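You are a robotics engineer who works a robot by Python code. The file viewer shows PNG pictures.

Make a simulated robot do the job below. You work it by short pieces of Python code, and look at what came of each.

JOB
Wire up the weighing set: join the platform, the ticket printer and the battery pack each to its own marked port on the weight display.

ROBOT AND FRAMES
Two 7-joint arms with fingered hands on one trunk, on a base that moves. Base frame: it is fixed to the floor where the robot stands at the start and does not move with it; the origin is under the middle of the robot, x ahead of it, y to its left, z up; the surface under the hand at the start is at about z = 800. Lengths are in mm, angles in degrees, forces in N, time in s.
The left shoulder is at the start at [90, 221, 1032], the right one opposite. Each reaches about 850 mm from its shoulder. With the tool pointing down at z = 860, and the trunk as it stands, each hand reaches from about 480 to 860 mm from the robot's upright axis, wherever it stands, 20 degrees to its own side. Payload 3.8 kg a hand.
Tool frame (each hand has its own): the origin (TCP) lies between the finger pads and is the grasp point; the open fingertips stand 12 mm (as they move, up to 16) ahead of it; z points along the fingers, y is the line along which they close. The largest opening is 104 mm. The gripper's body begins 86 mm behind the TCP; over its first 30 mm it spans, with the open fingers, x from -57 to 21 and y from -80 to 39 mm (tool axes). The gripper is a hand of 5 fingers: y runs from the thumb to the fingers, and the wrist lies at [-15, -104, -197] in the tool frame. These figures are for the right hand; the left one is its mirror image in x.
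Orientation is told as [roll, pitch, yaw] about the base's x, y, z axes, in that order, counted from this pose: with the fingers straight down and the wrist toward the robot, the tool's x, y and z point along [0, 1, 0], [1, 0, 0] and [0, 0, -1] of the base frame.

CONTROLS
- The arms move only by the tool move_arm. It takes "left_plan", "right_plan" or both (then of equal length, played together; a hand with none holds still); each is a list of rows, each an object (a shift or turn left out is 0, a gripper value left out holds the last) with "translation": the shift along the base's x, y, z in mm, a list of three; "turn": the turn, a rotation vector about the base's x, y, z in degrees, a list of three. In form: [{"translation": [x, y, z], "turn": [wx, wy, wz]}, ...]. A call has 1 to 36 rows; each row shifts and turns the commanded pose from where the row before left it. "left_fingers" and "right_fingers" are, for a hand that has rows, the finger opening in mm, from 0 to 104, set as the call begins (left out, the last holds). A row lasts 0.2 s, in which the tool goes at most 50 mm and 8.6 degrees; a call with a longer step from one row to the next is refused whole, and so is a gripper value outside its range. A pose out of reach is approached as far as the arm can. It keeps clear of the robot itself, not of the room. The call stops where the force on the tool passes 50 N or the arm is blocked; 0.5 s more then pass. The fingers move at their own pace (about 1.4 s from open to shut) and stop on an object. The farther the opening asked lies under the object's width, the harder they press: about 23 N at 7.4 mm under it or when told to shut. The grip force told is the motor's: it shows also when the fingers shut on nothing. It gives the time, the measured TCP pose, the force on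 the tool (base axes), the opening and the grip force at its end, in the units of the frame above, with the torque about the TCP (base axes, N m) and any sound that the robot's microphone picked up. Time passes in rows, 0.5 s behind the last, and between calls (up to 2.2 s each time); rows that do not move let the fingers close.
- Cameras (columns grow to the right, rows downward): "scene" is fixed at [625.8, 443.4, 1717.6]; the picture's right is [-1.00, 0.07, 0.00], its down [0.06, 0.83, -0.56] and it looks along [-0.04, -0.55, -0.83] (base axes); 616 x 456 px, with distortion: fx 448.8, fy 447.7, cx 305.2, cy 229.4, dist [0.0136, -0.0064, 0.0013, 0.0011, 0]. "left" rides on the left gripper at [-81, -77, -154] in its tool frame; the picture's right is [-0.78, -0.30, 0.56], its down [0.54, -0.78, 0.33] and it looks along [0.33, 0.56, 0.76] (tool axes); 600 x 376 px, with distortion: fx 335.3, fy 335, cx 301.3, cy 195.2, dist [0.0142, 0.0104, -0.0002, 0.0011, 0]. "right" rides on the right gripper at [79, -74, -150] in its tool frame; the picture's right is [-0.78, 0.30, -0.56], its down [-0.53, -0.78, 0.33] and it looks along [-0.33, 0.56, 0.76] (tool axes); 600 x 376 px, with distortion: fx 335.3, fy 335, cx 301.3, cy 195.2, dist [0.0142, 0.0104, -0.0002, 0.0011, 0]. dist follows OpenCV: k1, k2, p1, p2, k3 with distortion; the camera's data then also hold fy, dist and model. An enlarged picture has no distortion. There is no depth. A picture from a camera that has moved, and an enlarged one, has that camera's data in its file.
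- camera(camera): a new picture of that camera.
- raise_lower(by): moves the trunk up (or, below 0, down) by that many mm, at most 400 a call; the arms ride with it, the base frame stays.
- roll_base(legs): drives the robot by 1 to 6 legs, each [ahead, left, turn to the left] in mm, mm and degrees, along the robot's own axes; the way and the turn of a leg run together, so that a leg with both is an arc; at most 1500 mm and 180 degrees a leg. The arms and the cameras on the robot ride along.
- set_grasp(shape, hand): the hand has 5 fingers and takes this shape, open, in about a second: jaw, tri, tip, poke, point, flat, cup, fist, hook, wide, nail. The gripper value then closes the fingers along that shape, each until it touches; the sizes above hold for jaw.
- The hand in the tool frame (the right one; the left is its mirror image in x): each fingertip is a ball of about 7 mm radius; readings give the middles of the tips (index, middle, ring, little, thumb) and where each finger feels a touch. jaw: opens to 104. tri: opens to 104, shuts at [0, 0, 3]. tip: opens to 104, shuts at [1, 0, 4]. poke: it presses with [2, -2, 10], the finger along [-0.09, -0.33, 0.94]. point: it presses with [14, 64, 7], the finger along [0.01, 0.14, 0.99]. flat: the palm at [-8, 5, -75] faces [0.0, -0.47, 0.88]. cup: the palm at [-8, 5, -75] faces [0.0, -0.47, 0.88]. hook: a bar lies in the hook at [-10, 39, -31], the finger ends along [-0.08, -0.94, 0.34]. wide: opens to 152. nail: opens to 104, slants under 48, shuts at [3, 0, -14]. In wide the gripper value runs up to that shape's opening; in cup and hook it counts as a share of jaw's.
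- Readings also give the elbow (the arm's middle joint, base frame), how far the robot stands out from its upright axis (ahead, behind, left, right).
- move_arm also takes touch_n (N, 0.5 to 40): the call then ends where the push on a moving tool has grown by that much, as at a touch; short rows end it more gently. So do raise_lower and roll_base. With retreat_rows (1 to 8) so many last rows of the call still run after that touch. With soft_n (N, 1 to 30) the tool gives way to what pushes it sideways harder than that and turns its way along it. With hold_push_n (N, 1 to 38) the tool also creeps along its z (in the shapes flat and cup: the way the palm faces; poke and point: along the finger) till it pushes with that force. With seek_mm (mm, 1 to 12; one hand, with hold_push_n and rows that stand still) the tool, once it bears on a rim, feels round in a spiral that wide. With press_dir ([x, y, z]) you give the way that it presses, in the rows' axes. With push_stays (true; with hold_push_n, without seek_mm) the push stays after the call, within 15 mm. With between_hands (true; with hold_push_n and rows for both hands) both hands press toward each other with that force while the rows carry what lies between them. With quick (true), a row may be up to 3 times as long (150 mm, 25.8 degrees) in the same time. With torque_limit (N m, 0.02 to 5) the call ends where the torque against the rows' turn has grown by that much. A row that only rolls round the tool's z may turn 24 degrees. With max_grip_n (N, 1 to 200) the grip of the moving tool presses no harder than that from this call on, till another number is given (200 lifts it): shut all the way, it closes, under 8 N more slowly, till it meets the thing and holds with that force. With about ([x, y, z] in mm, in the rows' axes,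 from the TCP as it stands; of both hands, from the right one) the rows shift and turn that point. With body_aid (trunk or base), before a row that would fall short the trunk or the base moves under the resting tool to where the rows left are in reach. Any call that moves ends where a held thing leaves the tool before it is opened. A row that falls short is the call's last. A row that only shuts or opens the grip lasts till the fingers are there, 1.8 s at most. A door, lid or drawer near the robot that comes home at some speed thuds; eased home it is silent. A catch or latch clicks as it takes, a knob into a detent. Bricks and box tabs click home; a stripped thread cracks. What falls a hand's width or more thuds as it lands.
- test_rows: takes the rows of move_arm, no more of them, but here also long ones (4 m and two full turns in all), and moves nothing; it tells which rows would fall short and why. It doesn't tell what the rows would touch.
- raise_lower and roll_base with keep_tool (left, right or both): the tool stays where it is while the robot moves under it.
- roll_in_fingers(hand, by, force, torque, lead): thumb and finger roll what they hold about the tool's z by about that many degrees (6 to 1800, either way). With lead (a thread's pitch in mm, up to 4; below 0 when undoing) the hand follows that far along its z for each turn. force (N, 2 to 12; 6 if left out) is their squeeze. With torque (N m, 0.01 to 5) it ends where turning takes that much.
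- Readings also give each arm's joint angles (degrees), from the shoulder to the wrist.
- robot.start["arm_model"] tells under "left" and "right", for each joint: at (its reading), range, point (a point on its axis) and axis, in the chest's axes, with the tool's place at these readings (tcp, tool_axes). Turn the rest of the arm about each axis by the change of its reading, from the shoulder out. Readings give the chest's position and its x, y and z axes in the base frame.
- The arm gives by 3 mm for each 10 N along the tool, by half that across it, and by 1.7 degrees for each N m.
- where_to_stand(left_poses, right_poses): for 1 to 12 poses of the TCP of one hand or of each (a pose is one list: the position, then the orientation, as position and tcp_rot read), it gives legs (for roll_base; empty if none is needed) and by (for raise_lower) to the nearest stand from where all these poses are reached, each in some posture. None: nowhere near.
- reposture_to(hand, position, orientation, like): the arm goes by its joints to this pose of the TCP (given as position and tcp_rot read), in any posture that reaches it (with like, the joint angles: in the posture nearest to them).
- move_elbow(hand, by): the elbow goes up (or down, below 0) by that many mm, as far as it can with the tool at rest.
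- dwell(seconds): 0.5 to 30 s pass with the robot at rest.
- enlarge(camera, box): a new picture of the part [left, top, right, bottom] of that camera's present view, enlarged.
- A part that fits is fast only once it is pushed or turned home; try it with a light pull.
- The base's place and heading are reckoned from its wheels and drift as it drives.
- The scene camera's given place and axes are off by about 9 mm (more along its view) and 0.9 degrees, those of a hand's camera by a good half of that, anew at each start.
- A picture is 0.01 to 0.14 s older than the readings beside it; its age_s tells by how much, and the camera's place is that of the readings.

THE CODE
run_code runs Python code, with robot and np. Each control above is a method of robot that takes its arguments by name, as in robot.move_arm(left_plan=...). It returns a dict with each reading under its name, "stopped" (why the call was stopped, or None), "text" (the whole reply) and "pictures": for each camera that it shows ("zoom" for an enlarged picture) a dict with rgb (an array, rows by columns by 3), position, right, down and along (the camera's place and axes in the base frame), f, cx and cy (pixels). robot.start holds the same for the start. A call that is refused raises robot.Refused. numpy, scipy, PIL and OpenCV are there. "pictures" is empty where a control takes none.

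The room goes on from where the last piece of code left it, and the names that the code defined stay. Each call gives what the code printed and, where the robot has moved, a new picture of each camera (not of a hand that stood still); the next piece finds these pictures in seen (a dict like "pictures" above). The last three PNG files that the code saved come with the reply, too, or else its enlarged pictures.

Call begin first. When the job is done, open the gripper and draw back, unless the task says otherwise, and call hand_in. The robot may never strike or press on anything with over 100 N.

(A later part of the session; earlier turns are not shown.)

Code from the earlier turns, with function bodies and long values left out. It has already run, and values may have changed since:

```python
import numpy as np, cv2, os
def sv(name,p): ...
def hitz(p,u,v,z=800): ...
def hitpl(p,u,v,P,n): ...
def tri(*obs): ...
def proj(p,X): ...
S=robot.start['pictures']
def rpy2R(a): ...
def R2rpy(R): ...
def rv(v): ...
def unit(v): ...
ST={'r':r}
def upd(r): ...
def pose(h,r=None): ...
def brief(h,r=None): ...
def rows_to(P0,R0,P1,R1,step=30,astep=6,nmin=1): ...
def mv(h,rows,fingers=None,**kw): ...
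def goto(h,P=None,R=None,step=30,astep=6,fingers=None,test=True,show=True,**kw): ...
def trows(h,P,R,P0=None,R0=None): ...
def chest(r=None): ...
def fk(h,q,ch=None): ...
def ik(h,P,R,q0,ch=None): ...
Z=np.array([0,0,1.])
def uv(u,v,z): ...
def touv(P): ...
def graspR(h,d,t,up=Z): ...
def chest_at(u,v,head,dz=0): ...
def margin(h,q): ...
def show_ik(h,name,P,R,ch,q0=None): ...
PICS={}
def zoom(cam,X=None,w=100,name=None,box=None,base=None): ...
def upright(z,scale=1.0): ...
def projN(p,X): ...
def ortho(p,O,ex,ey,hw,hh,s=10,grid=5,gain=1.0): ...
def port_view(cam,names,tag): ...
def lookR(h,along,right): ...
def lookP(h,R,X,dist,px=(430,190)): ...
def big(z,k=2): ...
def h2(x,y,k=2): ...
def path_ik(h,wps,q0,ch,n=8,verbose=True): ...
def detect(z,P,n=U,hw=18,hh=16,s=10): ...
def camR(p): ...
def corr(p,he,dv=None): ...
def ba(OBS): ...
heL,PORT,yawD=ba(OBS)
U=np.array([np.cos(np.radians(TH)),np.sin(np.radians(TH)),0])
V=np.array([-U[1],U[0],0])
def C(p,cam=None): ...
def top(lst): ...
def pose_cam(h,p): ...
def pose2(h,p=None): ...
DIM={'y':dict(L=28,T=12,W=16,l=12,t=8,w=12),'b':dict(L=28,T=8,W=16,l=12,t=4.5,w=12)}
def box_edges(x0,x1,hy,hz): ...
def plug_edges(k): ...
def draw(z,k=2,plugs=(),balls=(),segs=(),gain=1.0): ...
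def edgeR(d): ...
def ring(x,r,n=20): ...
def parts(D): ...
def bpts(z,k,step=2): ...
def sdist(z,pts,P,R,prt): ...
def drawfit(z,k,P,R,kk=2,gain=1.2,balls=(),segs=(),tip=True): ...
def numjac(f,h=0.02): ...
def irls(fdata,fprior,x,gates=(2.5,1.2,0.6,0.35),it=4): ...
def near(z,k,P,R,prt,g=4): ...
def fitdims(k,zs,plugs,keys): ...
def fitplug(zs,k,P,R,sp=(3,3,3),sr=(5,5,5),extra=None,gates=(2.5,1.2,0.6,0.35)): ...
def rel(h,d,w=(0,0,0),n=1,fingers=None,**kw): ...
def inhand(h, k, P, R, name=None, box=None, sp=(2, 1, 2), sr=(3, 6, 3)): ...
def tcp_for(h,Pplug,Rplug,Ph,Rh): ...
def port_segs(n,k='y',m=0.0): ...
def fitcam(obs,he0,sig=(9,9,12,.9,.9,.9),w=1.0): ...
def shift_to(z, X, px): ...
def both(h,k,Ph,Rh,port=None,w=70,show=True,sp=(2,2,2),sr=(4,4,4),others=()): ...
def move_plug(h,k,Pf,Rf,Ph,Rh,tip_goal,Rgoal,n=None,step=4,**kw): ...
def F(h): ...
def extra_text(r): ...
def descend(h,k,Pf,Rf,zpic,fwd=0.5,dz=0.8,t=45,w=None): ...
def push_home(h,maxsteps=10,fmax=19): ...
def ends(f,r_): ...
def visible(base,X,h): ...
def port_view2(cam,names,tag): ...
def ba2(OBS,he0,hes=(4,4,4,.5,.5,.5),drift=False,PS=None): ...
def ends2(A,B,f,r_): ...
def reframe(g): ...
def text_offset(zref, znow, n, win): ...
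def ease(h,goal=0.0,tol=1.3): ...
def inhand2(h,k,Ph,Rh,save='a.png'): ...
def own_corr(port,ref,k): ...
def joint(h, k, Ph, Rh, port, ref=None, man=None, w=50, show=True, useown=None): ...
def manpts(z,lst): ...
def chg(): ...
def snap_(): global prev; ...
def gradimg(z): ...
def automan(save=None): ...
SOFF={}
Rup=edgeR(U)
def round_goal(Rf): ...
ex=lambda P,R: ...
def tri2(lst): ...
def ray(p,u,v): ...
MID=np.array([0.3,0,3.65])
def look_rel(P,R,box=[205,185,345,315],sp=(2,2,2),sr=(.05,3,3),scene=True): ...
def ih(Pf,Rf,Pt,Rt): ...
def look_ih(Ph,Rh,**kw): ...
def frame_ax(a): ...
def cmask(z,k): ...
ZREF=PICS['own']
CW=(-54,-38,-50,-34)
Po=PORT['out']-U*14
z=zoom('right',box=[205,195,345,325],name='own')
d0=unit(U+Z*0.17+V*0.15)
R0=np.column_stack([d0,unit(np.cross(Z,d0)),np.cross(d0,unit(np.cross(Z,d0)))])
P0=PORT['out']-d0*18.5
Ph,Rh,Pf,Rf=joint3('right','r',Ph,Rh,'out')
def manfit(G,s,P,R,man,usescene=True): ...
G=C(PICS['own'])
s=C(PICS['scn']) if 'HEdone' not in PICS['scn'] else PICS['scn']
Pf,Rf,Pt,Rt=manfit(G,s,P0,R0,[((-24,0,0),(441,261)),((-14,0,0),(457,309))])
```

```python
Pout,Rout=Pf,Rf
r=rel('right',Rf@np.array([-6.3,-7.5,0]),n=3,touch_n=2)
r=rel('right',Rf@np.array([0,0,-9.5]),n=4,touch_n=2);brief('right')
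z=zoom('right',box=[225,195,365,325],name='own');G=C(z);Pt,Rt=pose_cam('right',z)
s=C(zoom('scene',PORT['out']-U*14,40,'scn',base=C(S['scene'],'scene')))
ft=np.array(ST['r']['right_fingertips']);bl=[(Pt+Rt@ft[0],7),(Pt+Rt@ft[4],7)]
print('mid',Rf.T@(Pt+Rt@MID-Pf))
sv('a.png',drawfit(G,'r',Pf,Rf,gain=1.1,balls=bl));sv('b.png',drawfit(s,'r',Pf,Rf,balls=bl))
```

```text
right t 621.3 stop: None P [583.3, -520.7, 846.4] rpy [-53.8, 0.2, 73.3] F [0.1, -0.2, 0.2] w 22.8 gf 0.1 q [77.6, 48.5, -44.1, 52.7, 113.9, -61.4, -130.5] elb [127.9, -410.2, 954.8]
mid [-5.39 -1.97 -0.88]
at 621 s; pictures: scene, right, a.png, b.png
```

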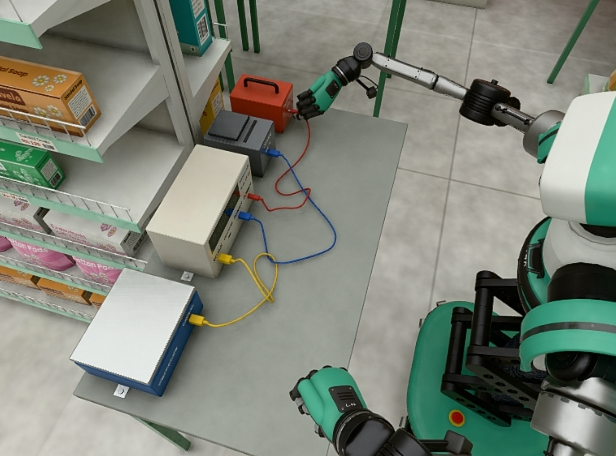

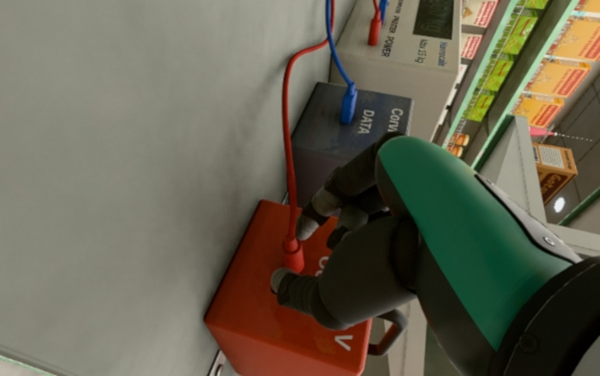

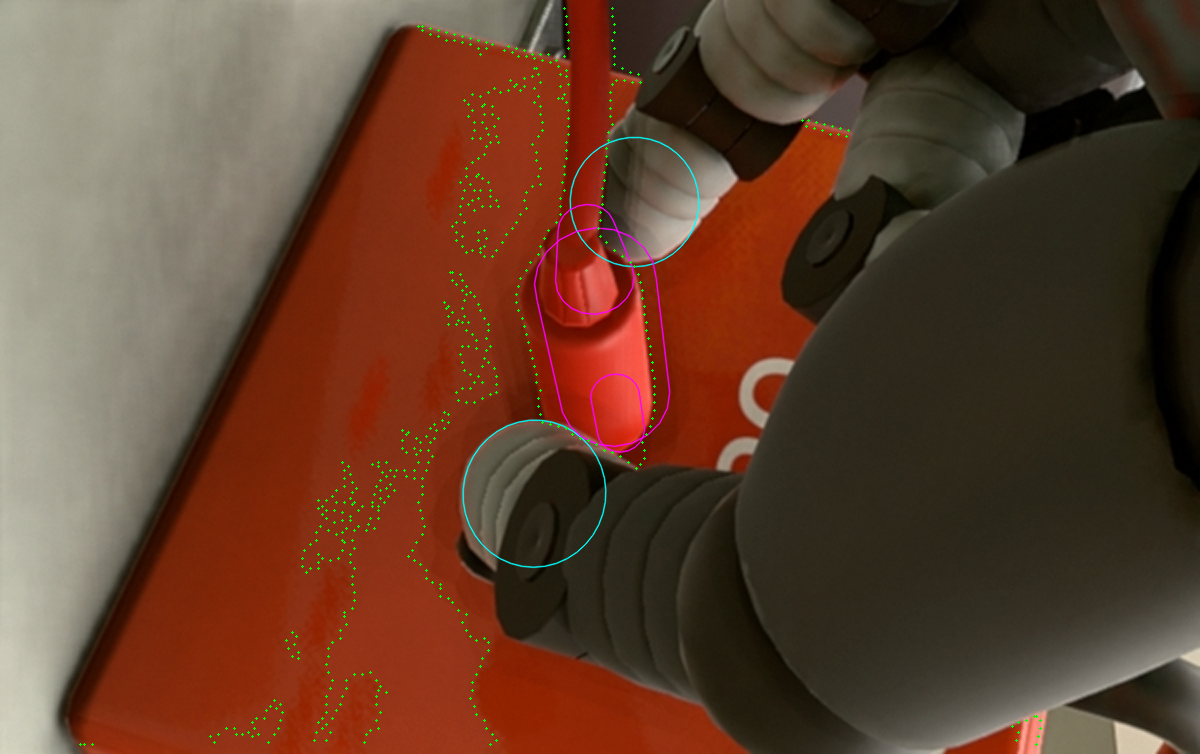

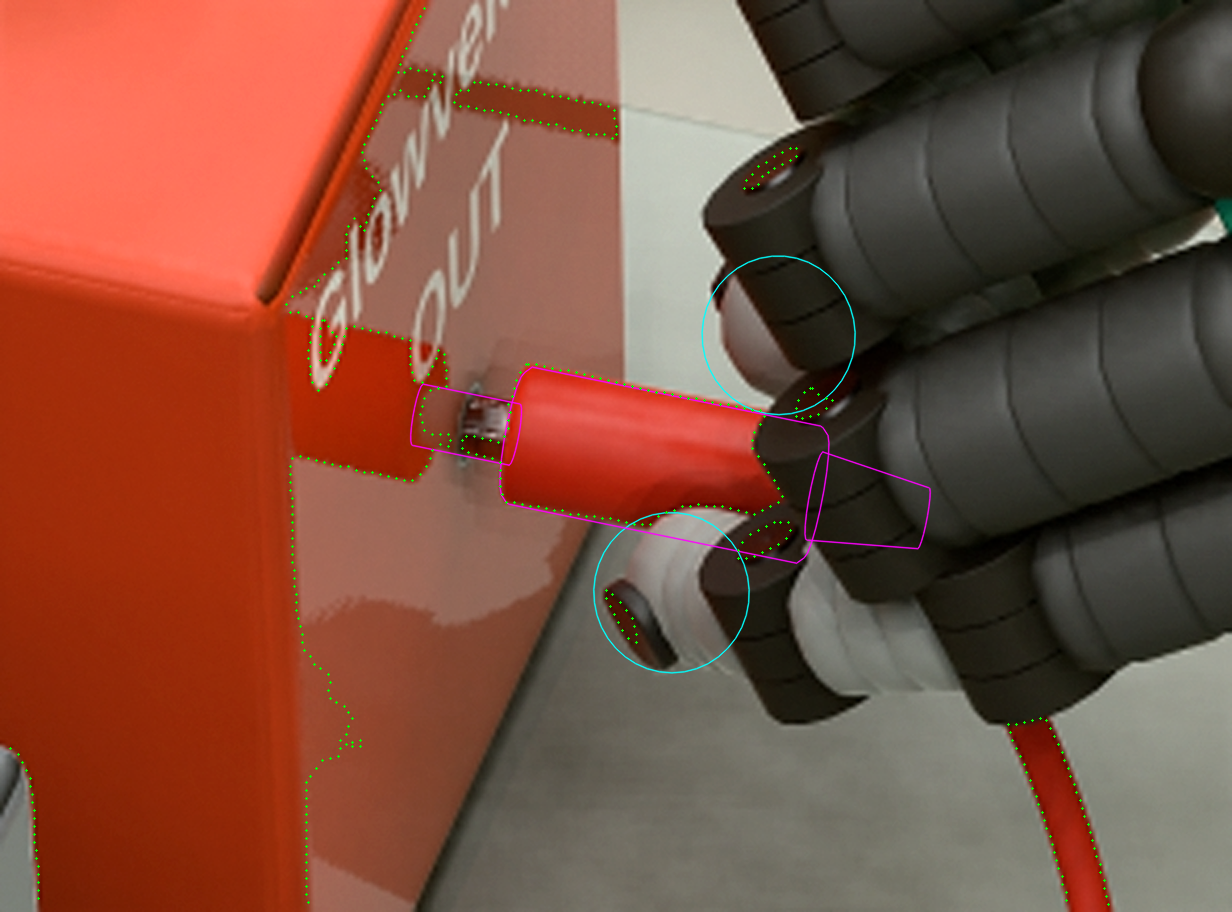

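```python
r=rel('right',-Z*1.0,n=1,touch_n=2)
r=mv('right',[{}]*7,fingers=0,max_grip_n=12);brief('right');print(F('right'),extra_text(r))
z=zoom('right',box=[225,195,365,325],name='own');G=C(z);Pt,Rt=pose_cam('right',z)
s=C(zoom('scene',PORT['out']-U*14,40,'scn',base=C(S['scene'],'scene')))
sv('a.png',cv2.resize(G['rgb'],None,fx=2,fy=2,interpolation=cv2.INTER_CUBIC));sv('b.png',drawfit(s,'r',Pf,Rf))
```

```text
right t 624.3 stop: None P [585.3, -520.2, 846.8] rpy [-53.8, 0.1, 73.5] F [0.85, 0.86, 0.45] w 9.0 gf 11.8 q [77.6, 48.5, -44.0, 52.6, 113.9, -61.5, -130.7] elb [127.2, -408.5, 951.6]
    {'right_touch': [[1.0, 7.4, 4.5], None, None, None, [0.1, -4.7, 3.2]]}
[0.51 1.1  0.45] []
at 624 s; pictures: scene, right, a.png, b.png
```

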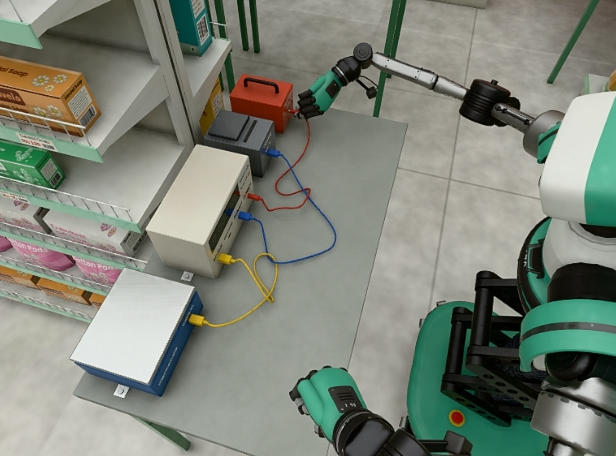

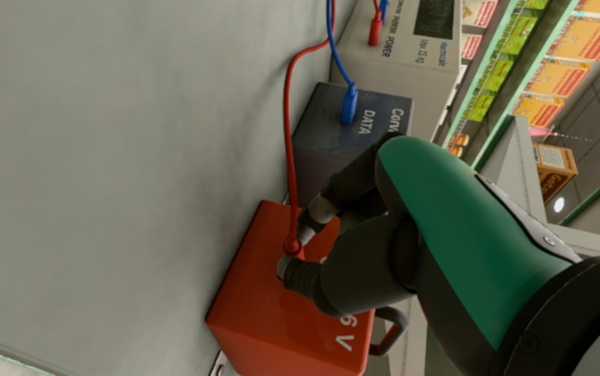

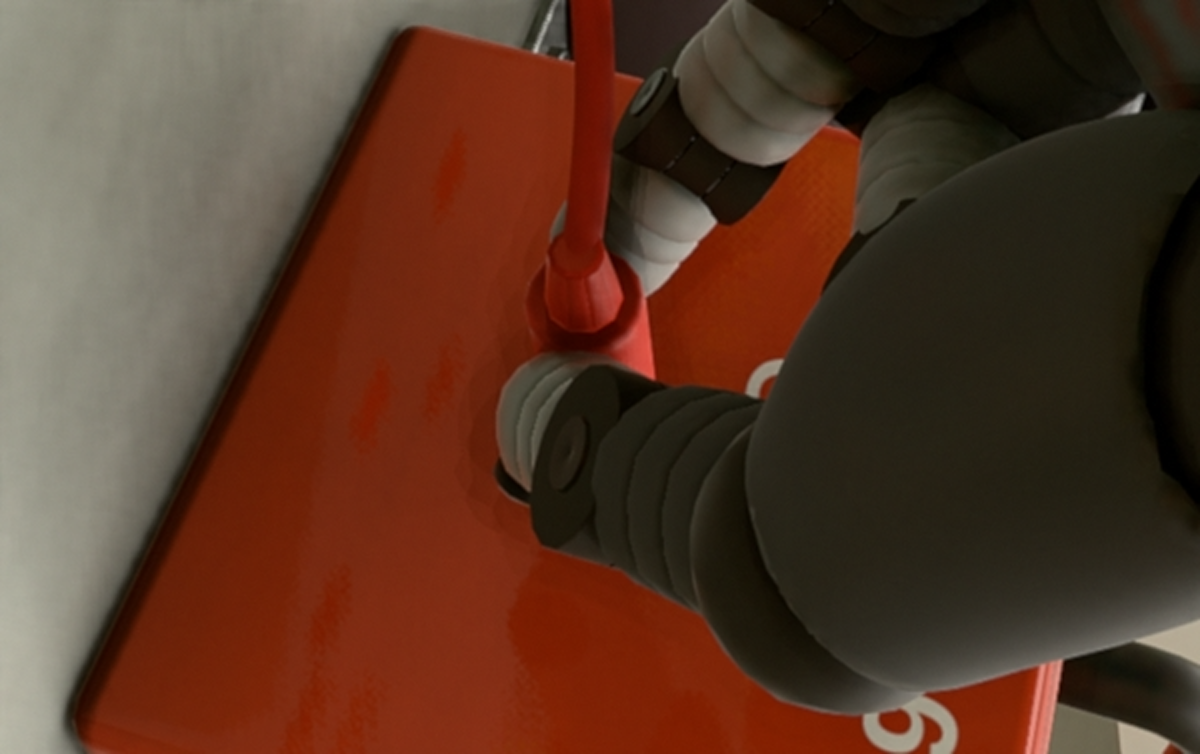

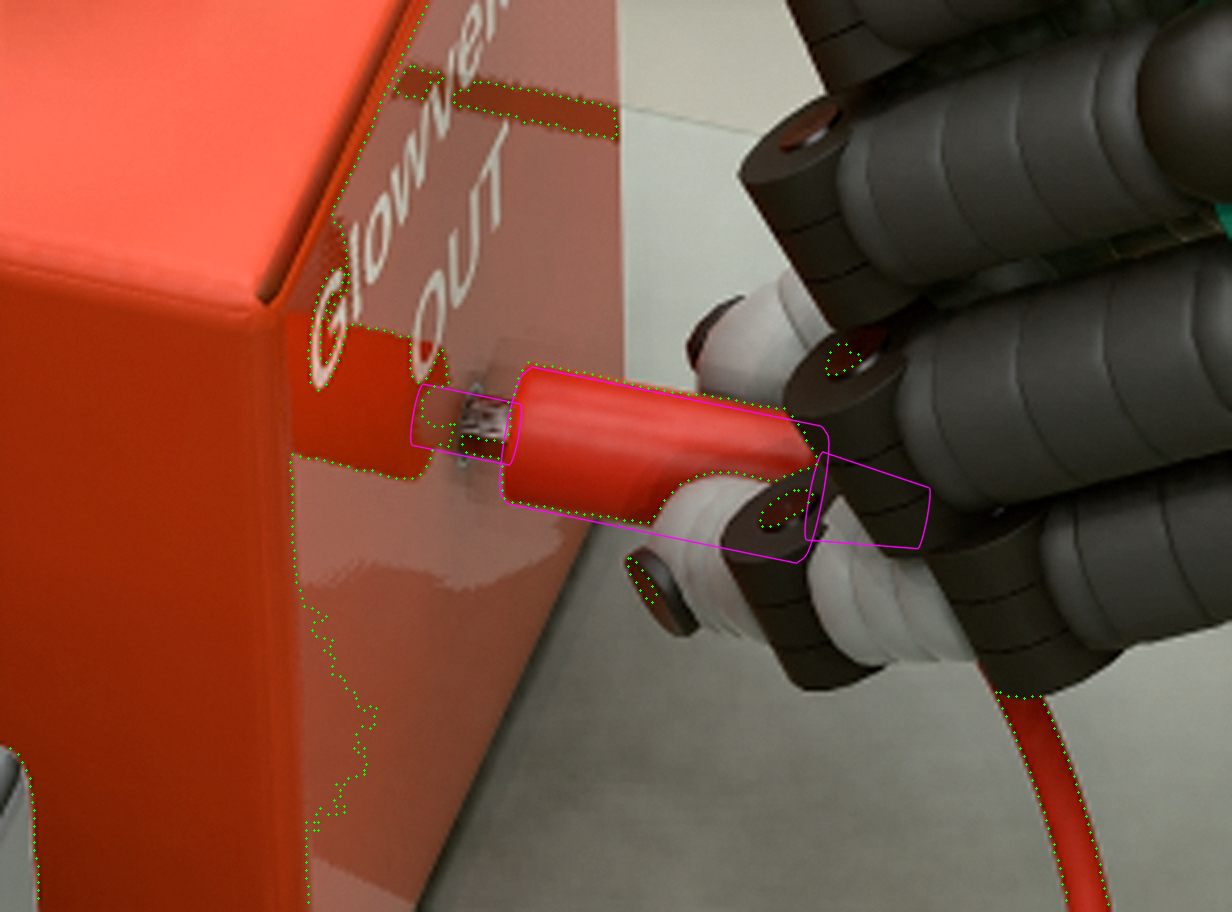

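```python
r=rel('right',U*2+V*2.2+Z*1.2,n=2,touch_n=8,max_grip_n=18);print(F('right'),r['right_grasp_force'],r.get('right_touch'),extra_text(r))
snapped=False
for i in range(8):
    f=F('right');lat=np.clip(f[1:]*0.15,-.4,.4)
    r=rel('right',U*2.3+V*lat[0]+Z*(lat[1]+0.1),n=2,touch_n=9);t=extra_text(r);print(F('right'),r['right_grasp_force'],r.get('right_touch'),t)
    snapped|=any('snap' in s for s in t)
    if F('right')[0]<-17 or (snapped and F('right')[0]<-14 and not t) or r['stopped']: break
z=zoom('right',box=[225,195,365,325],name='own');G=C(z)
s=C(zoom('scene',PORT['out']-U*14,40,'scn',base=C(S['scene'],'scene')))
sv('a.png',cv2.resize(G['rgb'],None,fx=2,fy=2,interpolation=cv2.INTER_CUBIC));sv('b.png',drawfit(s,'r',Po,Rup))
```

```text
[-2.74 -1.84  0.9 ] 17.8 [[1.1, 6.5, 3.2], None, None, None, [1.1, -4.9, 3.6]] []
[-6.47 -0.64 -0.6 ] 17.9 [[0.5, 7.3, 3.1], None, None, None, [1.8, -4.8, 3.3]] []
[-9.94  0.13 -0.6 ] 18.4 [[1.0, 7.0, 3.4], None, None, None, [1.9, -5.0, 3.4]] []
[-9.06  0.66  0.1 ] 17.8 [[1.0, 7.4, 4.0], None, None, None, [2.0, -5.0, 3.0]] ['heard: snap']
[-12.25  -0.81  -0.5 ] 18.2 [[1.9, 7.0, 3.2], None, None, None, [2.2, -4.4, 3.0]] []
[-16.12  -1.58  -1.4 ] 18.0 [[2.1, 7.4, 3.6], None, None, None, [1.9, -4.6, 2.7]] []
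at 630 s; pictures: scene, right, a.png, b.png
```

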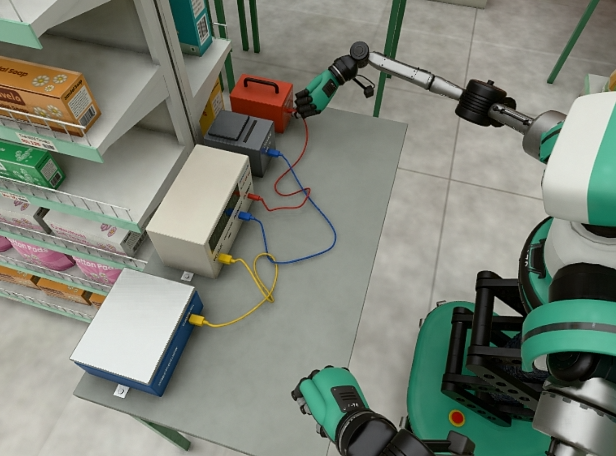

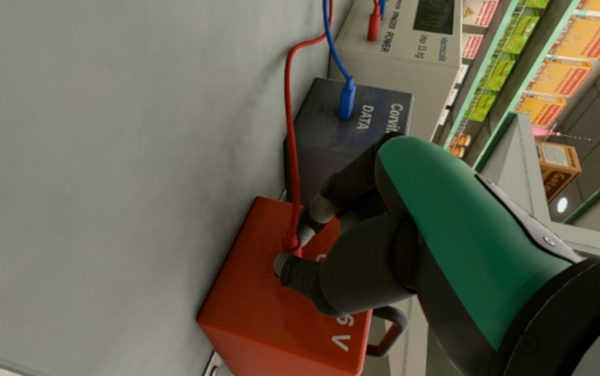

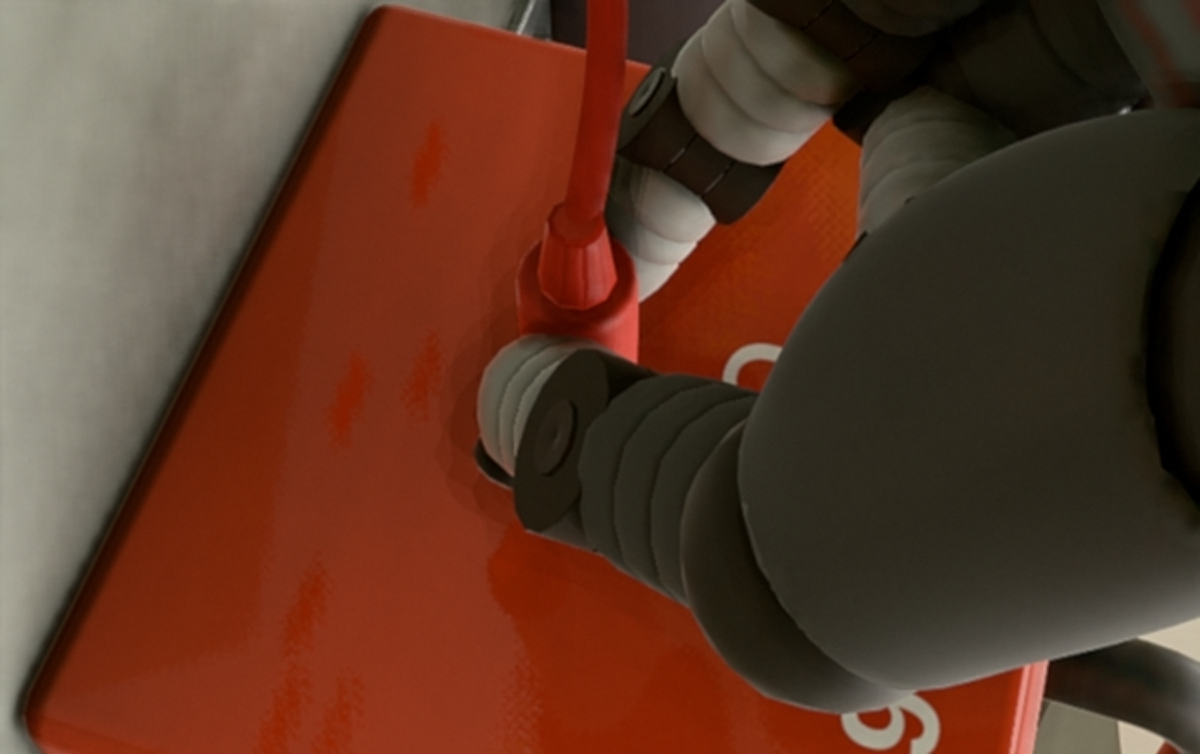

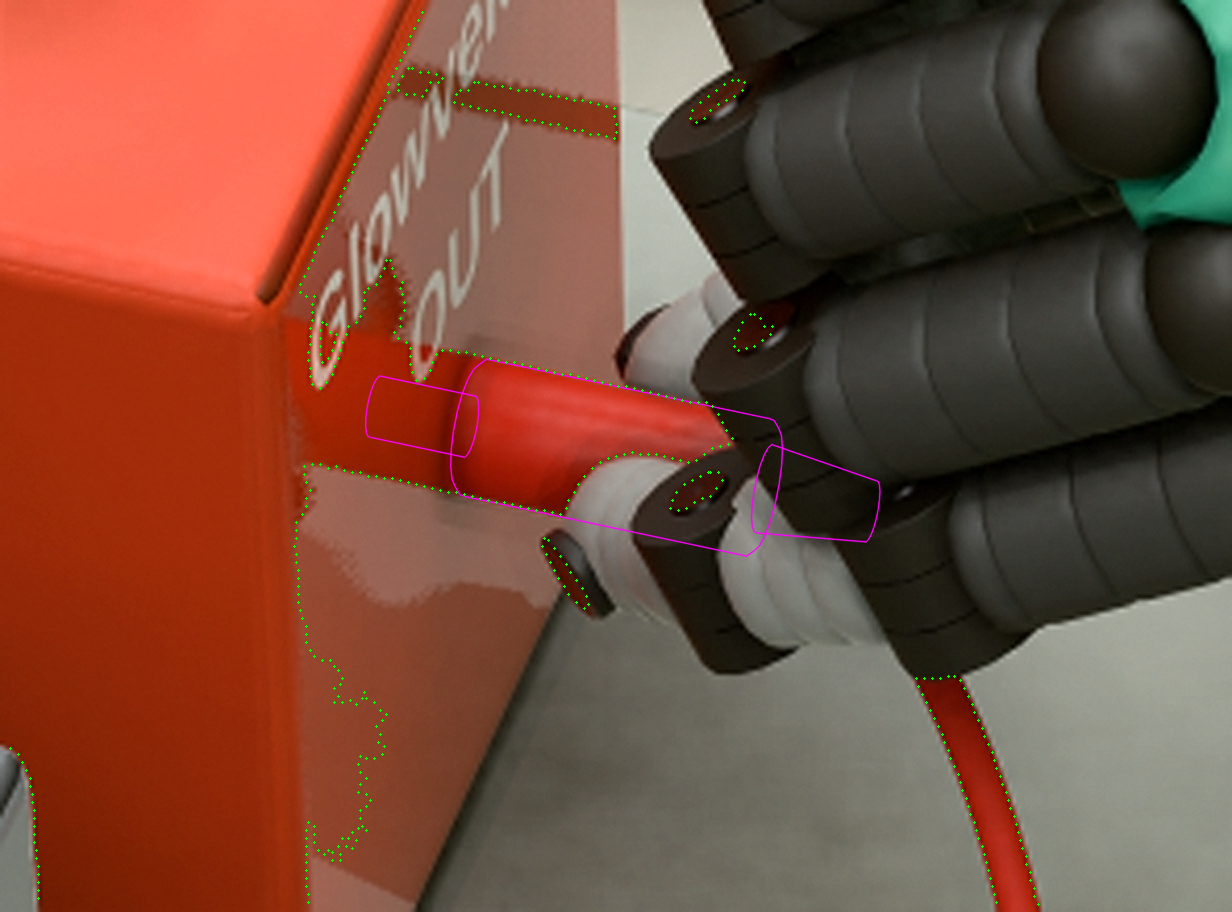

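```python
for i in range(4):
    f=F('right')
    if f[0]>-3: break
    r=rel('right',U*max((f[0]+1)/2.4,-4)+V*f[1]*0.15+Z*f[2]*0.15,n=2);print(F('right'),r['right_grasp_force'],r.get('right_touch'),extra_text(r))
tot=0
for i in range(4):
    f=F('right')
    if f[0]>1.8 or abs(f[2])>3: break
    r=rel('right',-U*1.2+V*f[1]*0.15+Z*f[2]*0.15,n=1,max_grip_n=8);tot+=1.2;print('pull',F('right'),r['right_grasp_force'],r.get('right_touch'),extra_text(r))
s=C(zoom('scene',PORT['out']-U*14,40,'scn',base=C(S['scene'],'scene')));sv('a.png',drawfit(s,'r',Po,Rup))
r=rel('right',U*1.0,n=1);print(F('right'))
r=mv('right',[{}]*5,fingers=24);brief('right');print(F('right'),extra_text(r))
r=rel('right',Z*30-U*8,n=6,touch_n=3);r=rel('right',Z*25-U*40-V*10,n=4,touch_n=3);brief('right')
s=C(zoom('scene',PORT['out']-U*14,40,'scn',base=C(S['scene'],'scene')));sv('b.png',drawfit(s,'r',Po,Rup))
```

```text
[-9.33 -1.25 -0.9 ] 18.8 [[2.1, 6.9, 3.3], None, None, None, [2.3, -5.6, 1.8]] []
[-1.84 -1.09 -0.3 ] 18.0 [[0.6, 7.3, 2.9], None, None, None, [2.0, -4.8, 1.5]] []
pull [0.04 0.76 0.6 ] 8.1 [[0.8, 7.2, 4.3], None, None, None, [0.0, -6.7, 3.5]] []
pull [ 2.07  0.75 -0.1 ] 8.1 [[0.9, 7.3, 5.0], None, None, None, [1.7, -5.3, 3.0]] []
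[-0.34  0.94 -0.3 ]
right t 635.7 stop: None P [589.2, -521.5, 848.8] rpy [-53.8, 0.1, 73.3] F [-0.26, 0.31, -0.01] w 23.6 gf 0.0 q [78.6, 47.0, -43.7, 50.6, 112.8, -62.1, -130.8] elb [136.8, -405.7, 954.4]
[-0.35  0.2  -0.01] []
right t 639.8 stop: None P [537.8, -514.4, 901.4] rpy [-53.9, 0.1, 73.3] F [0.5, -0.9, -0.3] w 23.6 gf 0.1 q [75.0, 60.0, -42.1, 69.0, 115.9, -61.4, -121.2] elb [74.4, -429.1, 969.6]
at 640 s; pictures: scene, right, a.png, b.png
```

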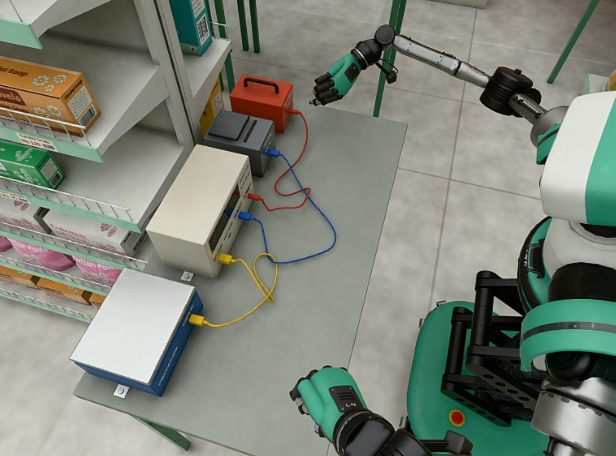

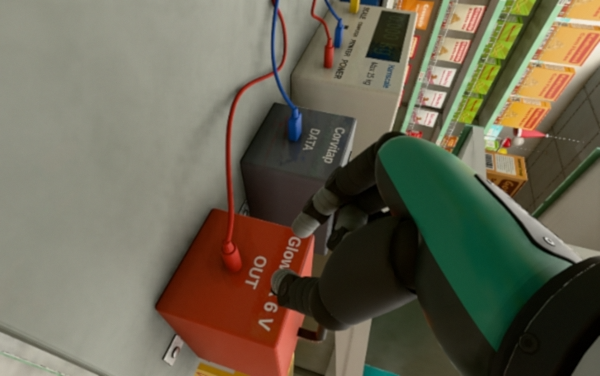

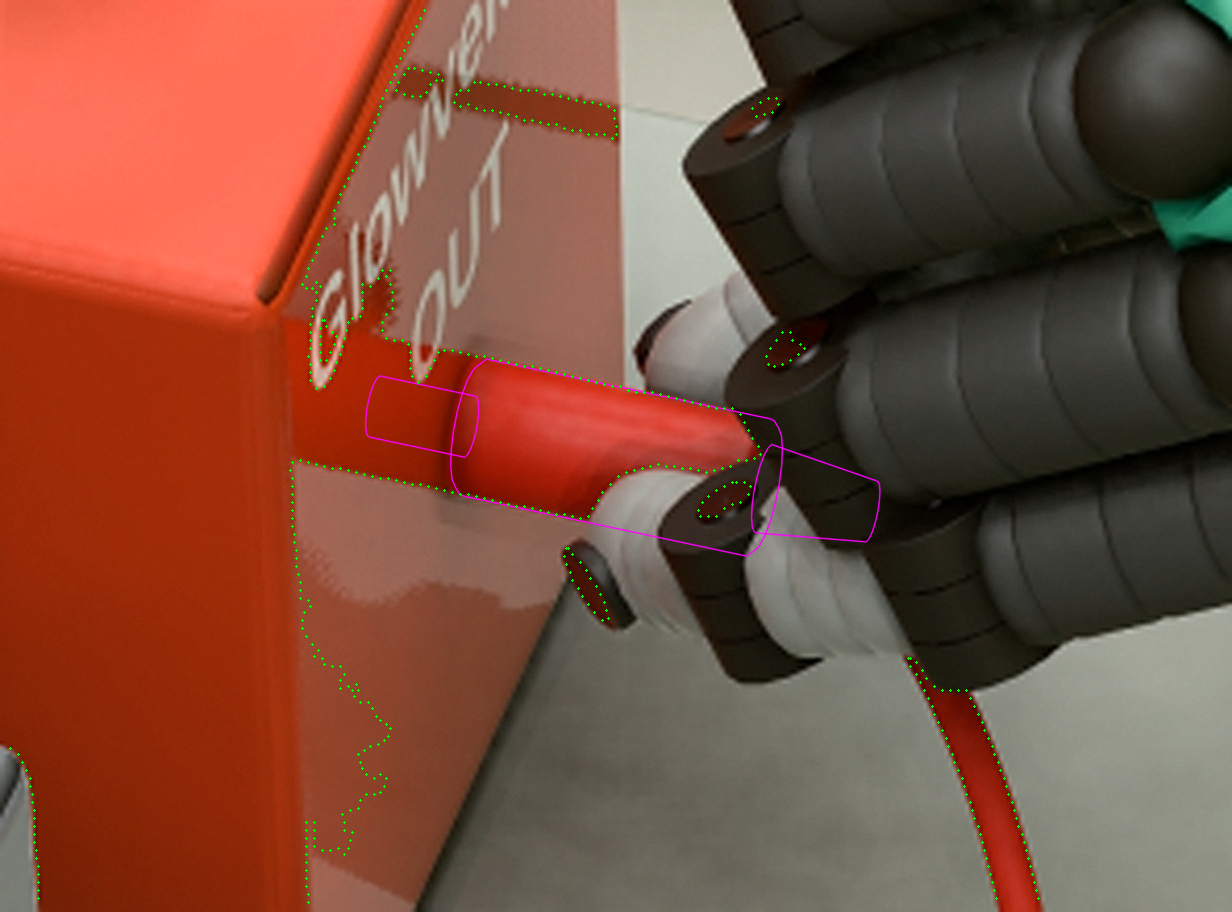

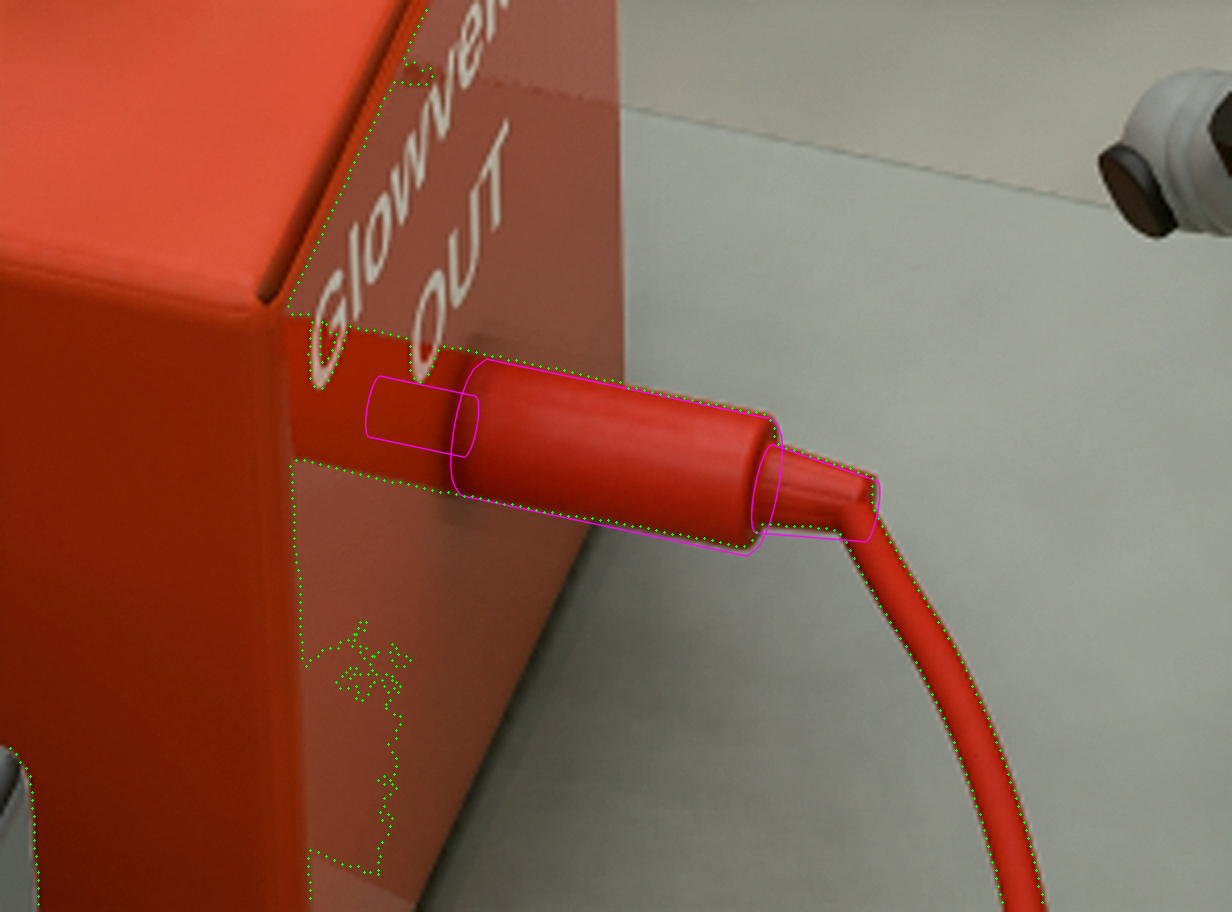

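```python
P,R=pose('right');Pg=uv(560,-300,1020);print(trows('right',Pg,R)[:60])
goto('right',Pg,R,step=20,astep=5,touch_n=6)
r=upd(robot.move_arm(left_plan=[{}]*7,right_plan=[{}]*7,left_fingers=90,right_fingers=90));brief('left');brief('right')
r=upd(robot.dwell(seconds=5));print(extra_text(r))
tiles=[]
for n in ['sig','scale','prn','data','pow','out']:
    s=C(zoom('scene',PORT[n]-U*10,50,'fin_'+n,base=C(S['scene'],'scene')));im=np.ascontiguousarray(s['rgb']).copy()
    cv2.putText(im,n,(10,30),cv2.FONT_HERSHEY_SIMPLEX,1,(255,0,255),2);tiles.append(im)
sv('a.png',np.vstack([np.hstack(tiles[:2]),np.hstack(tiles[2:4])]));sv('b.png',np.hstack(tiles[4:]))
s=zoom('scene',box=[60,50,420,410]);sv('c.png',cv2.resize(s['rgb'],None,fx=2,fy=2,interpolation=cv2.INTER_CUBIC))
```

```text
every row is in reach
right fingertips at the last pose, as 
right t 647.1 stop: None P [425.2, -470.6, 1019.8] rpy [-53.8, 0.1, 73.4] F [-0.3, 0.2, 0.5] w 23.6 gf 0.2 q [69.0, 85.8, -32.2, 96.4, 128.3, -61.5, -107.7] elb [-41.9, -432.8, 1033.6]
   err [ 0.55  1.92 -0.2 ] rot 0.14
left t 653.4 stop: None P [593.0, 307.2, 1020.6] rpy [19.9, -0.1, -83.5] F [-0.04, -0.02, 0.08] w 89.8 gf 0.0 q [36.3, 70.3, 26.3, 108.1, 98.7, -100.5, -46.7] elb [335.9, 503.4, 964.9]
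right t 653.4 stop: None P [425.3, -470.8, 1019.9] rpy [-53.8, 0.1, 73.4] F [0.08, 0.01, -0.07] w 94.9 gf 0.0 q [69.0, 85.8, -32.2, 96.4, 128.3, -61.6, -107.7] elb [-41.9, -432.8, 1033.6]
[]
at 658 s; pictures: scene, right, left, a.png, b.png, c.png
```

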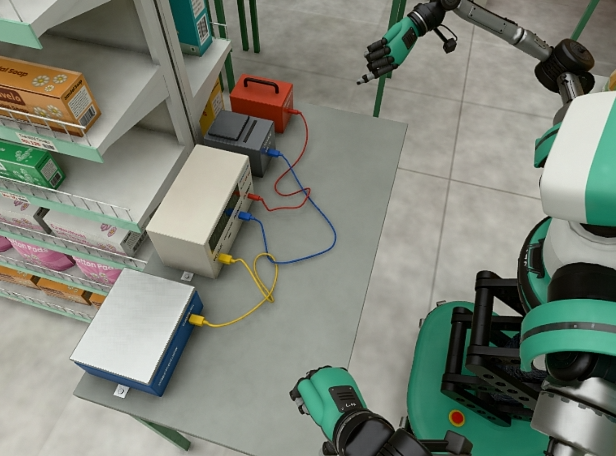

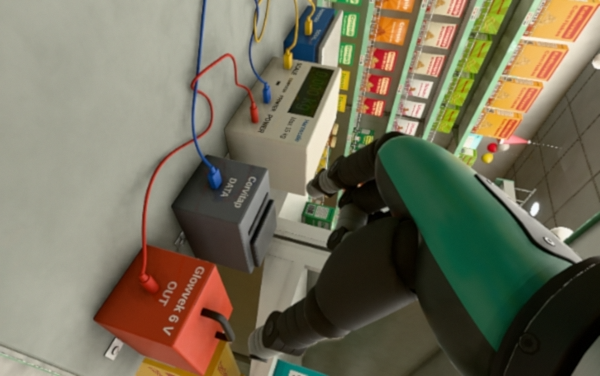

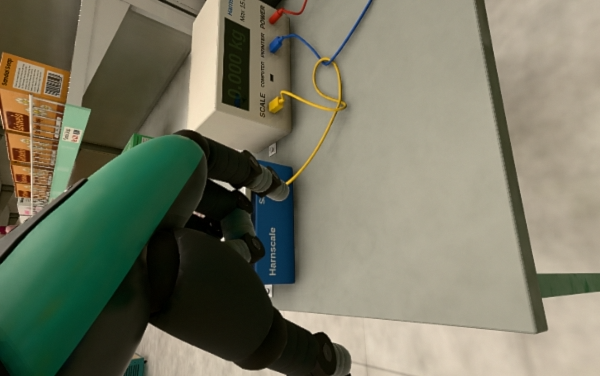

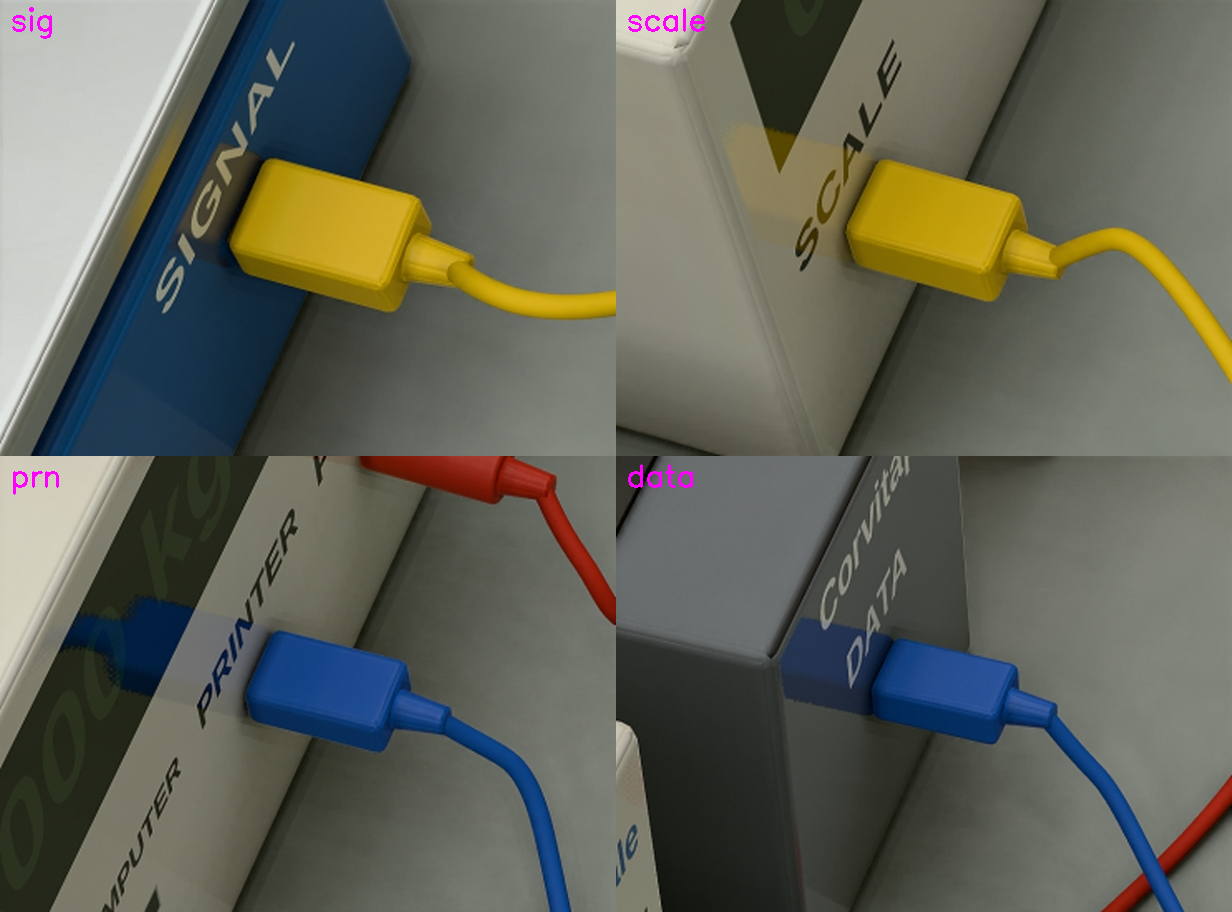

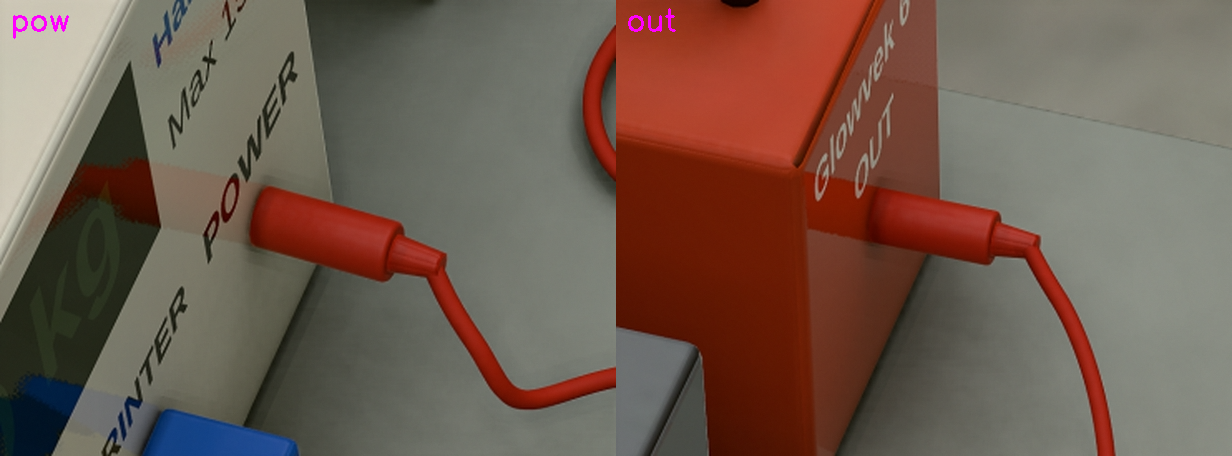

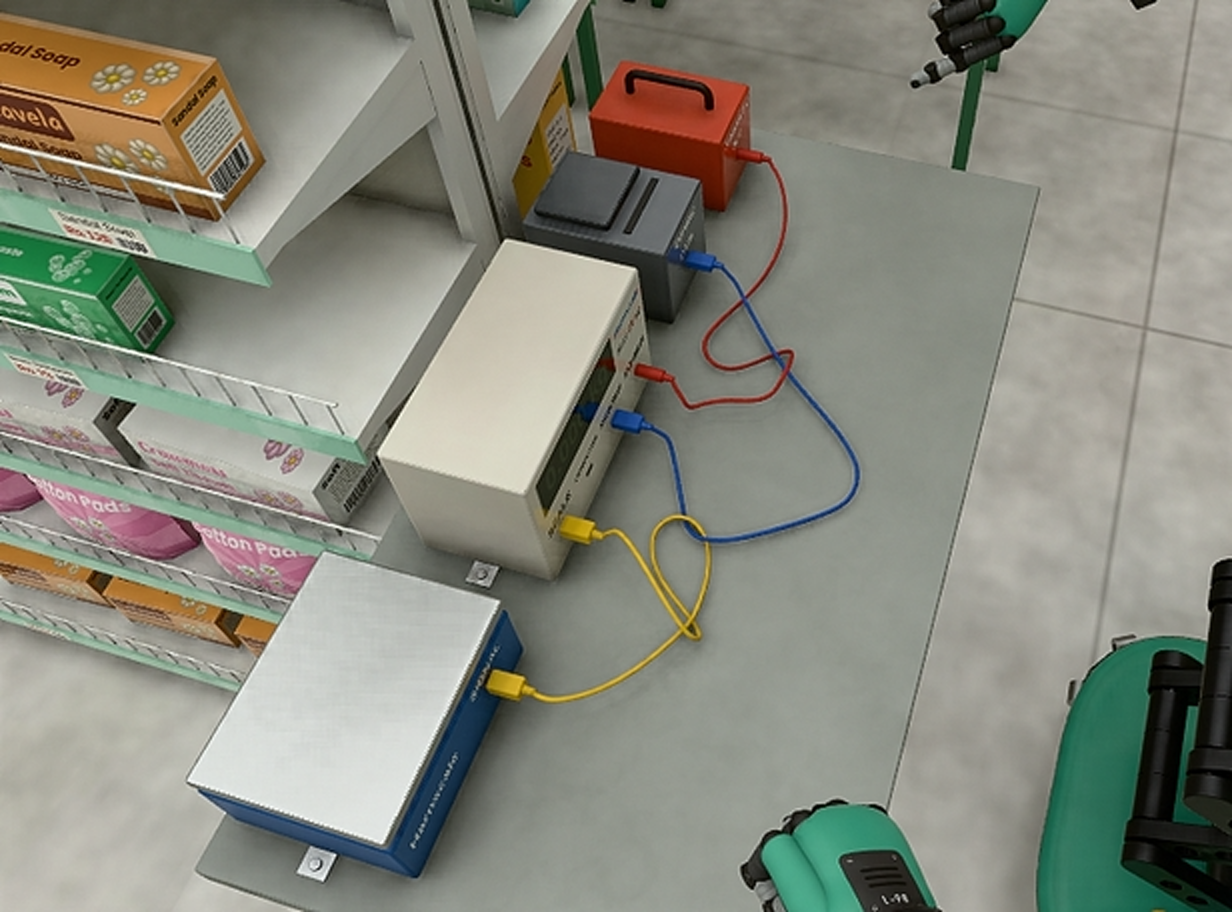

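Request:
hand_in()

```text
Handed in.
```

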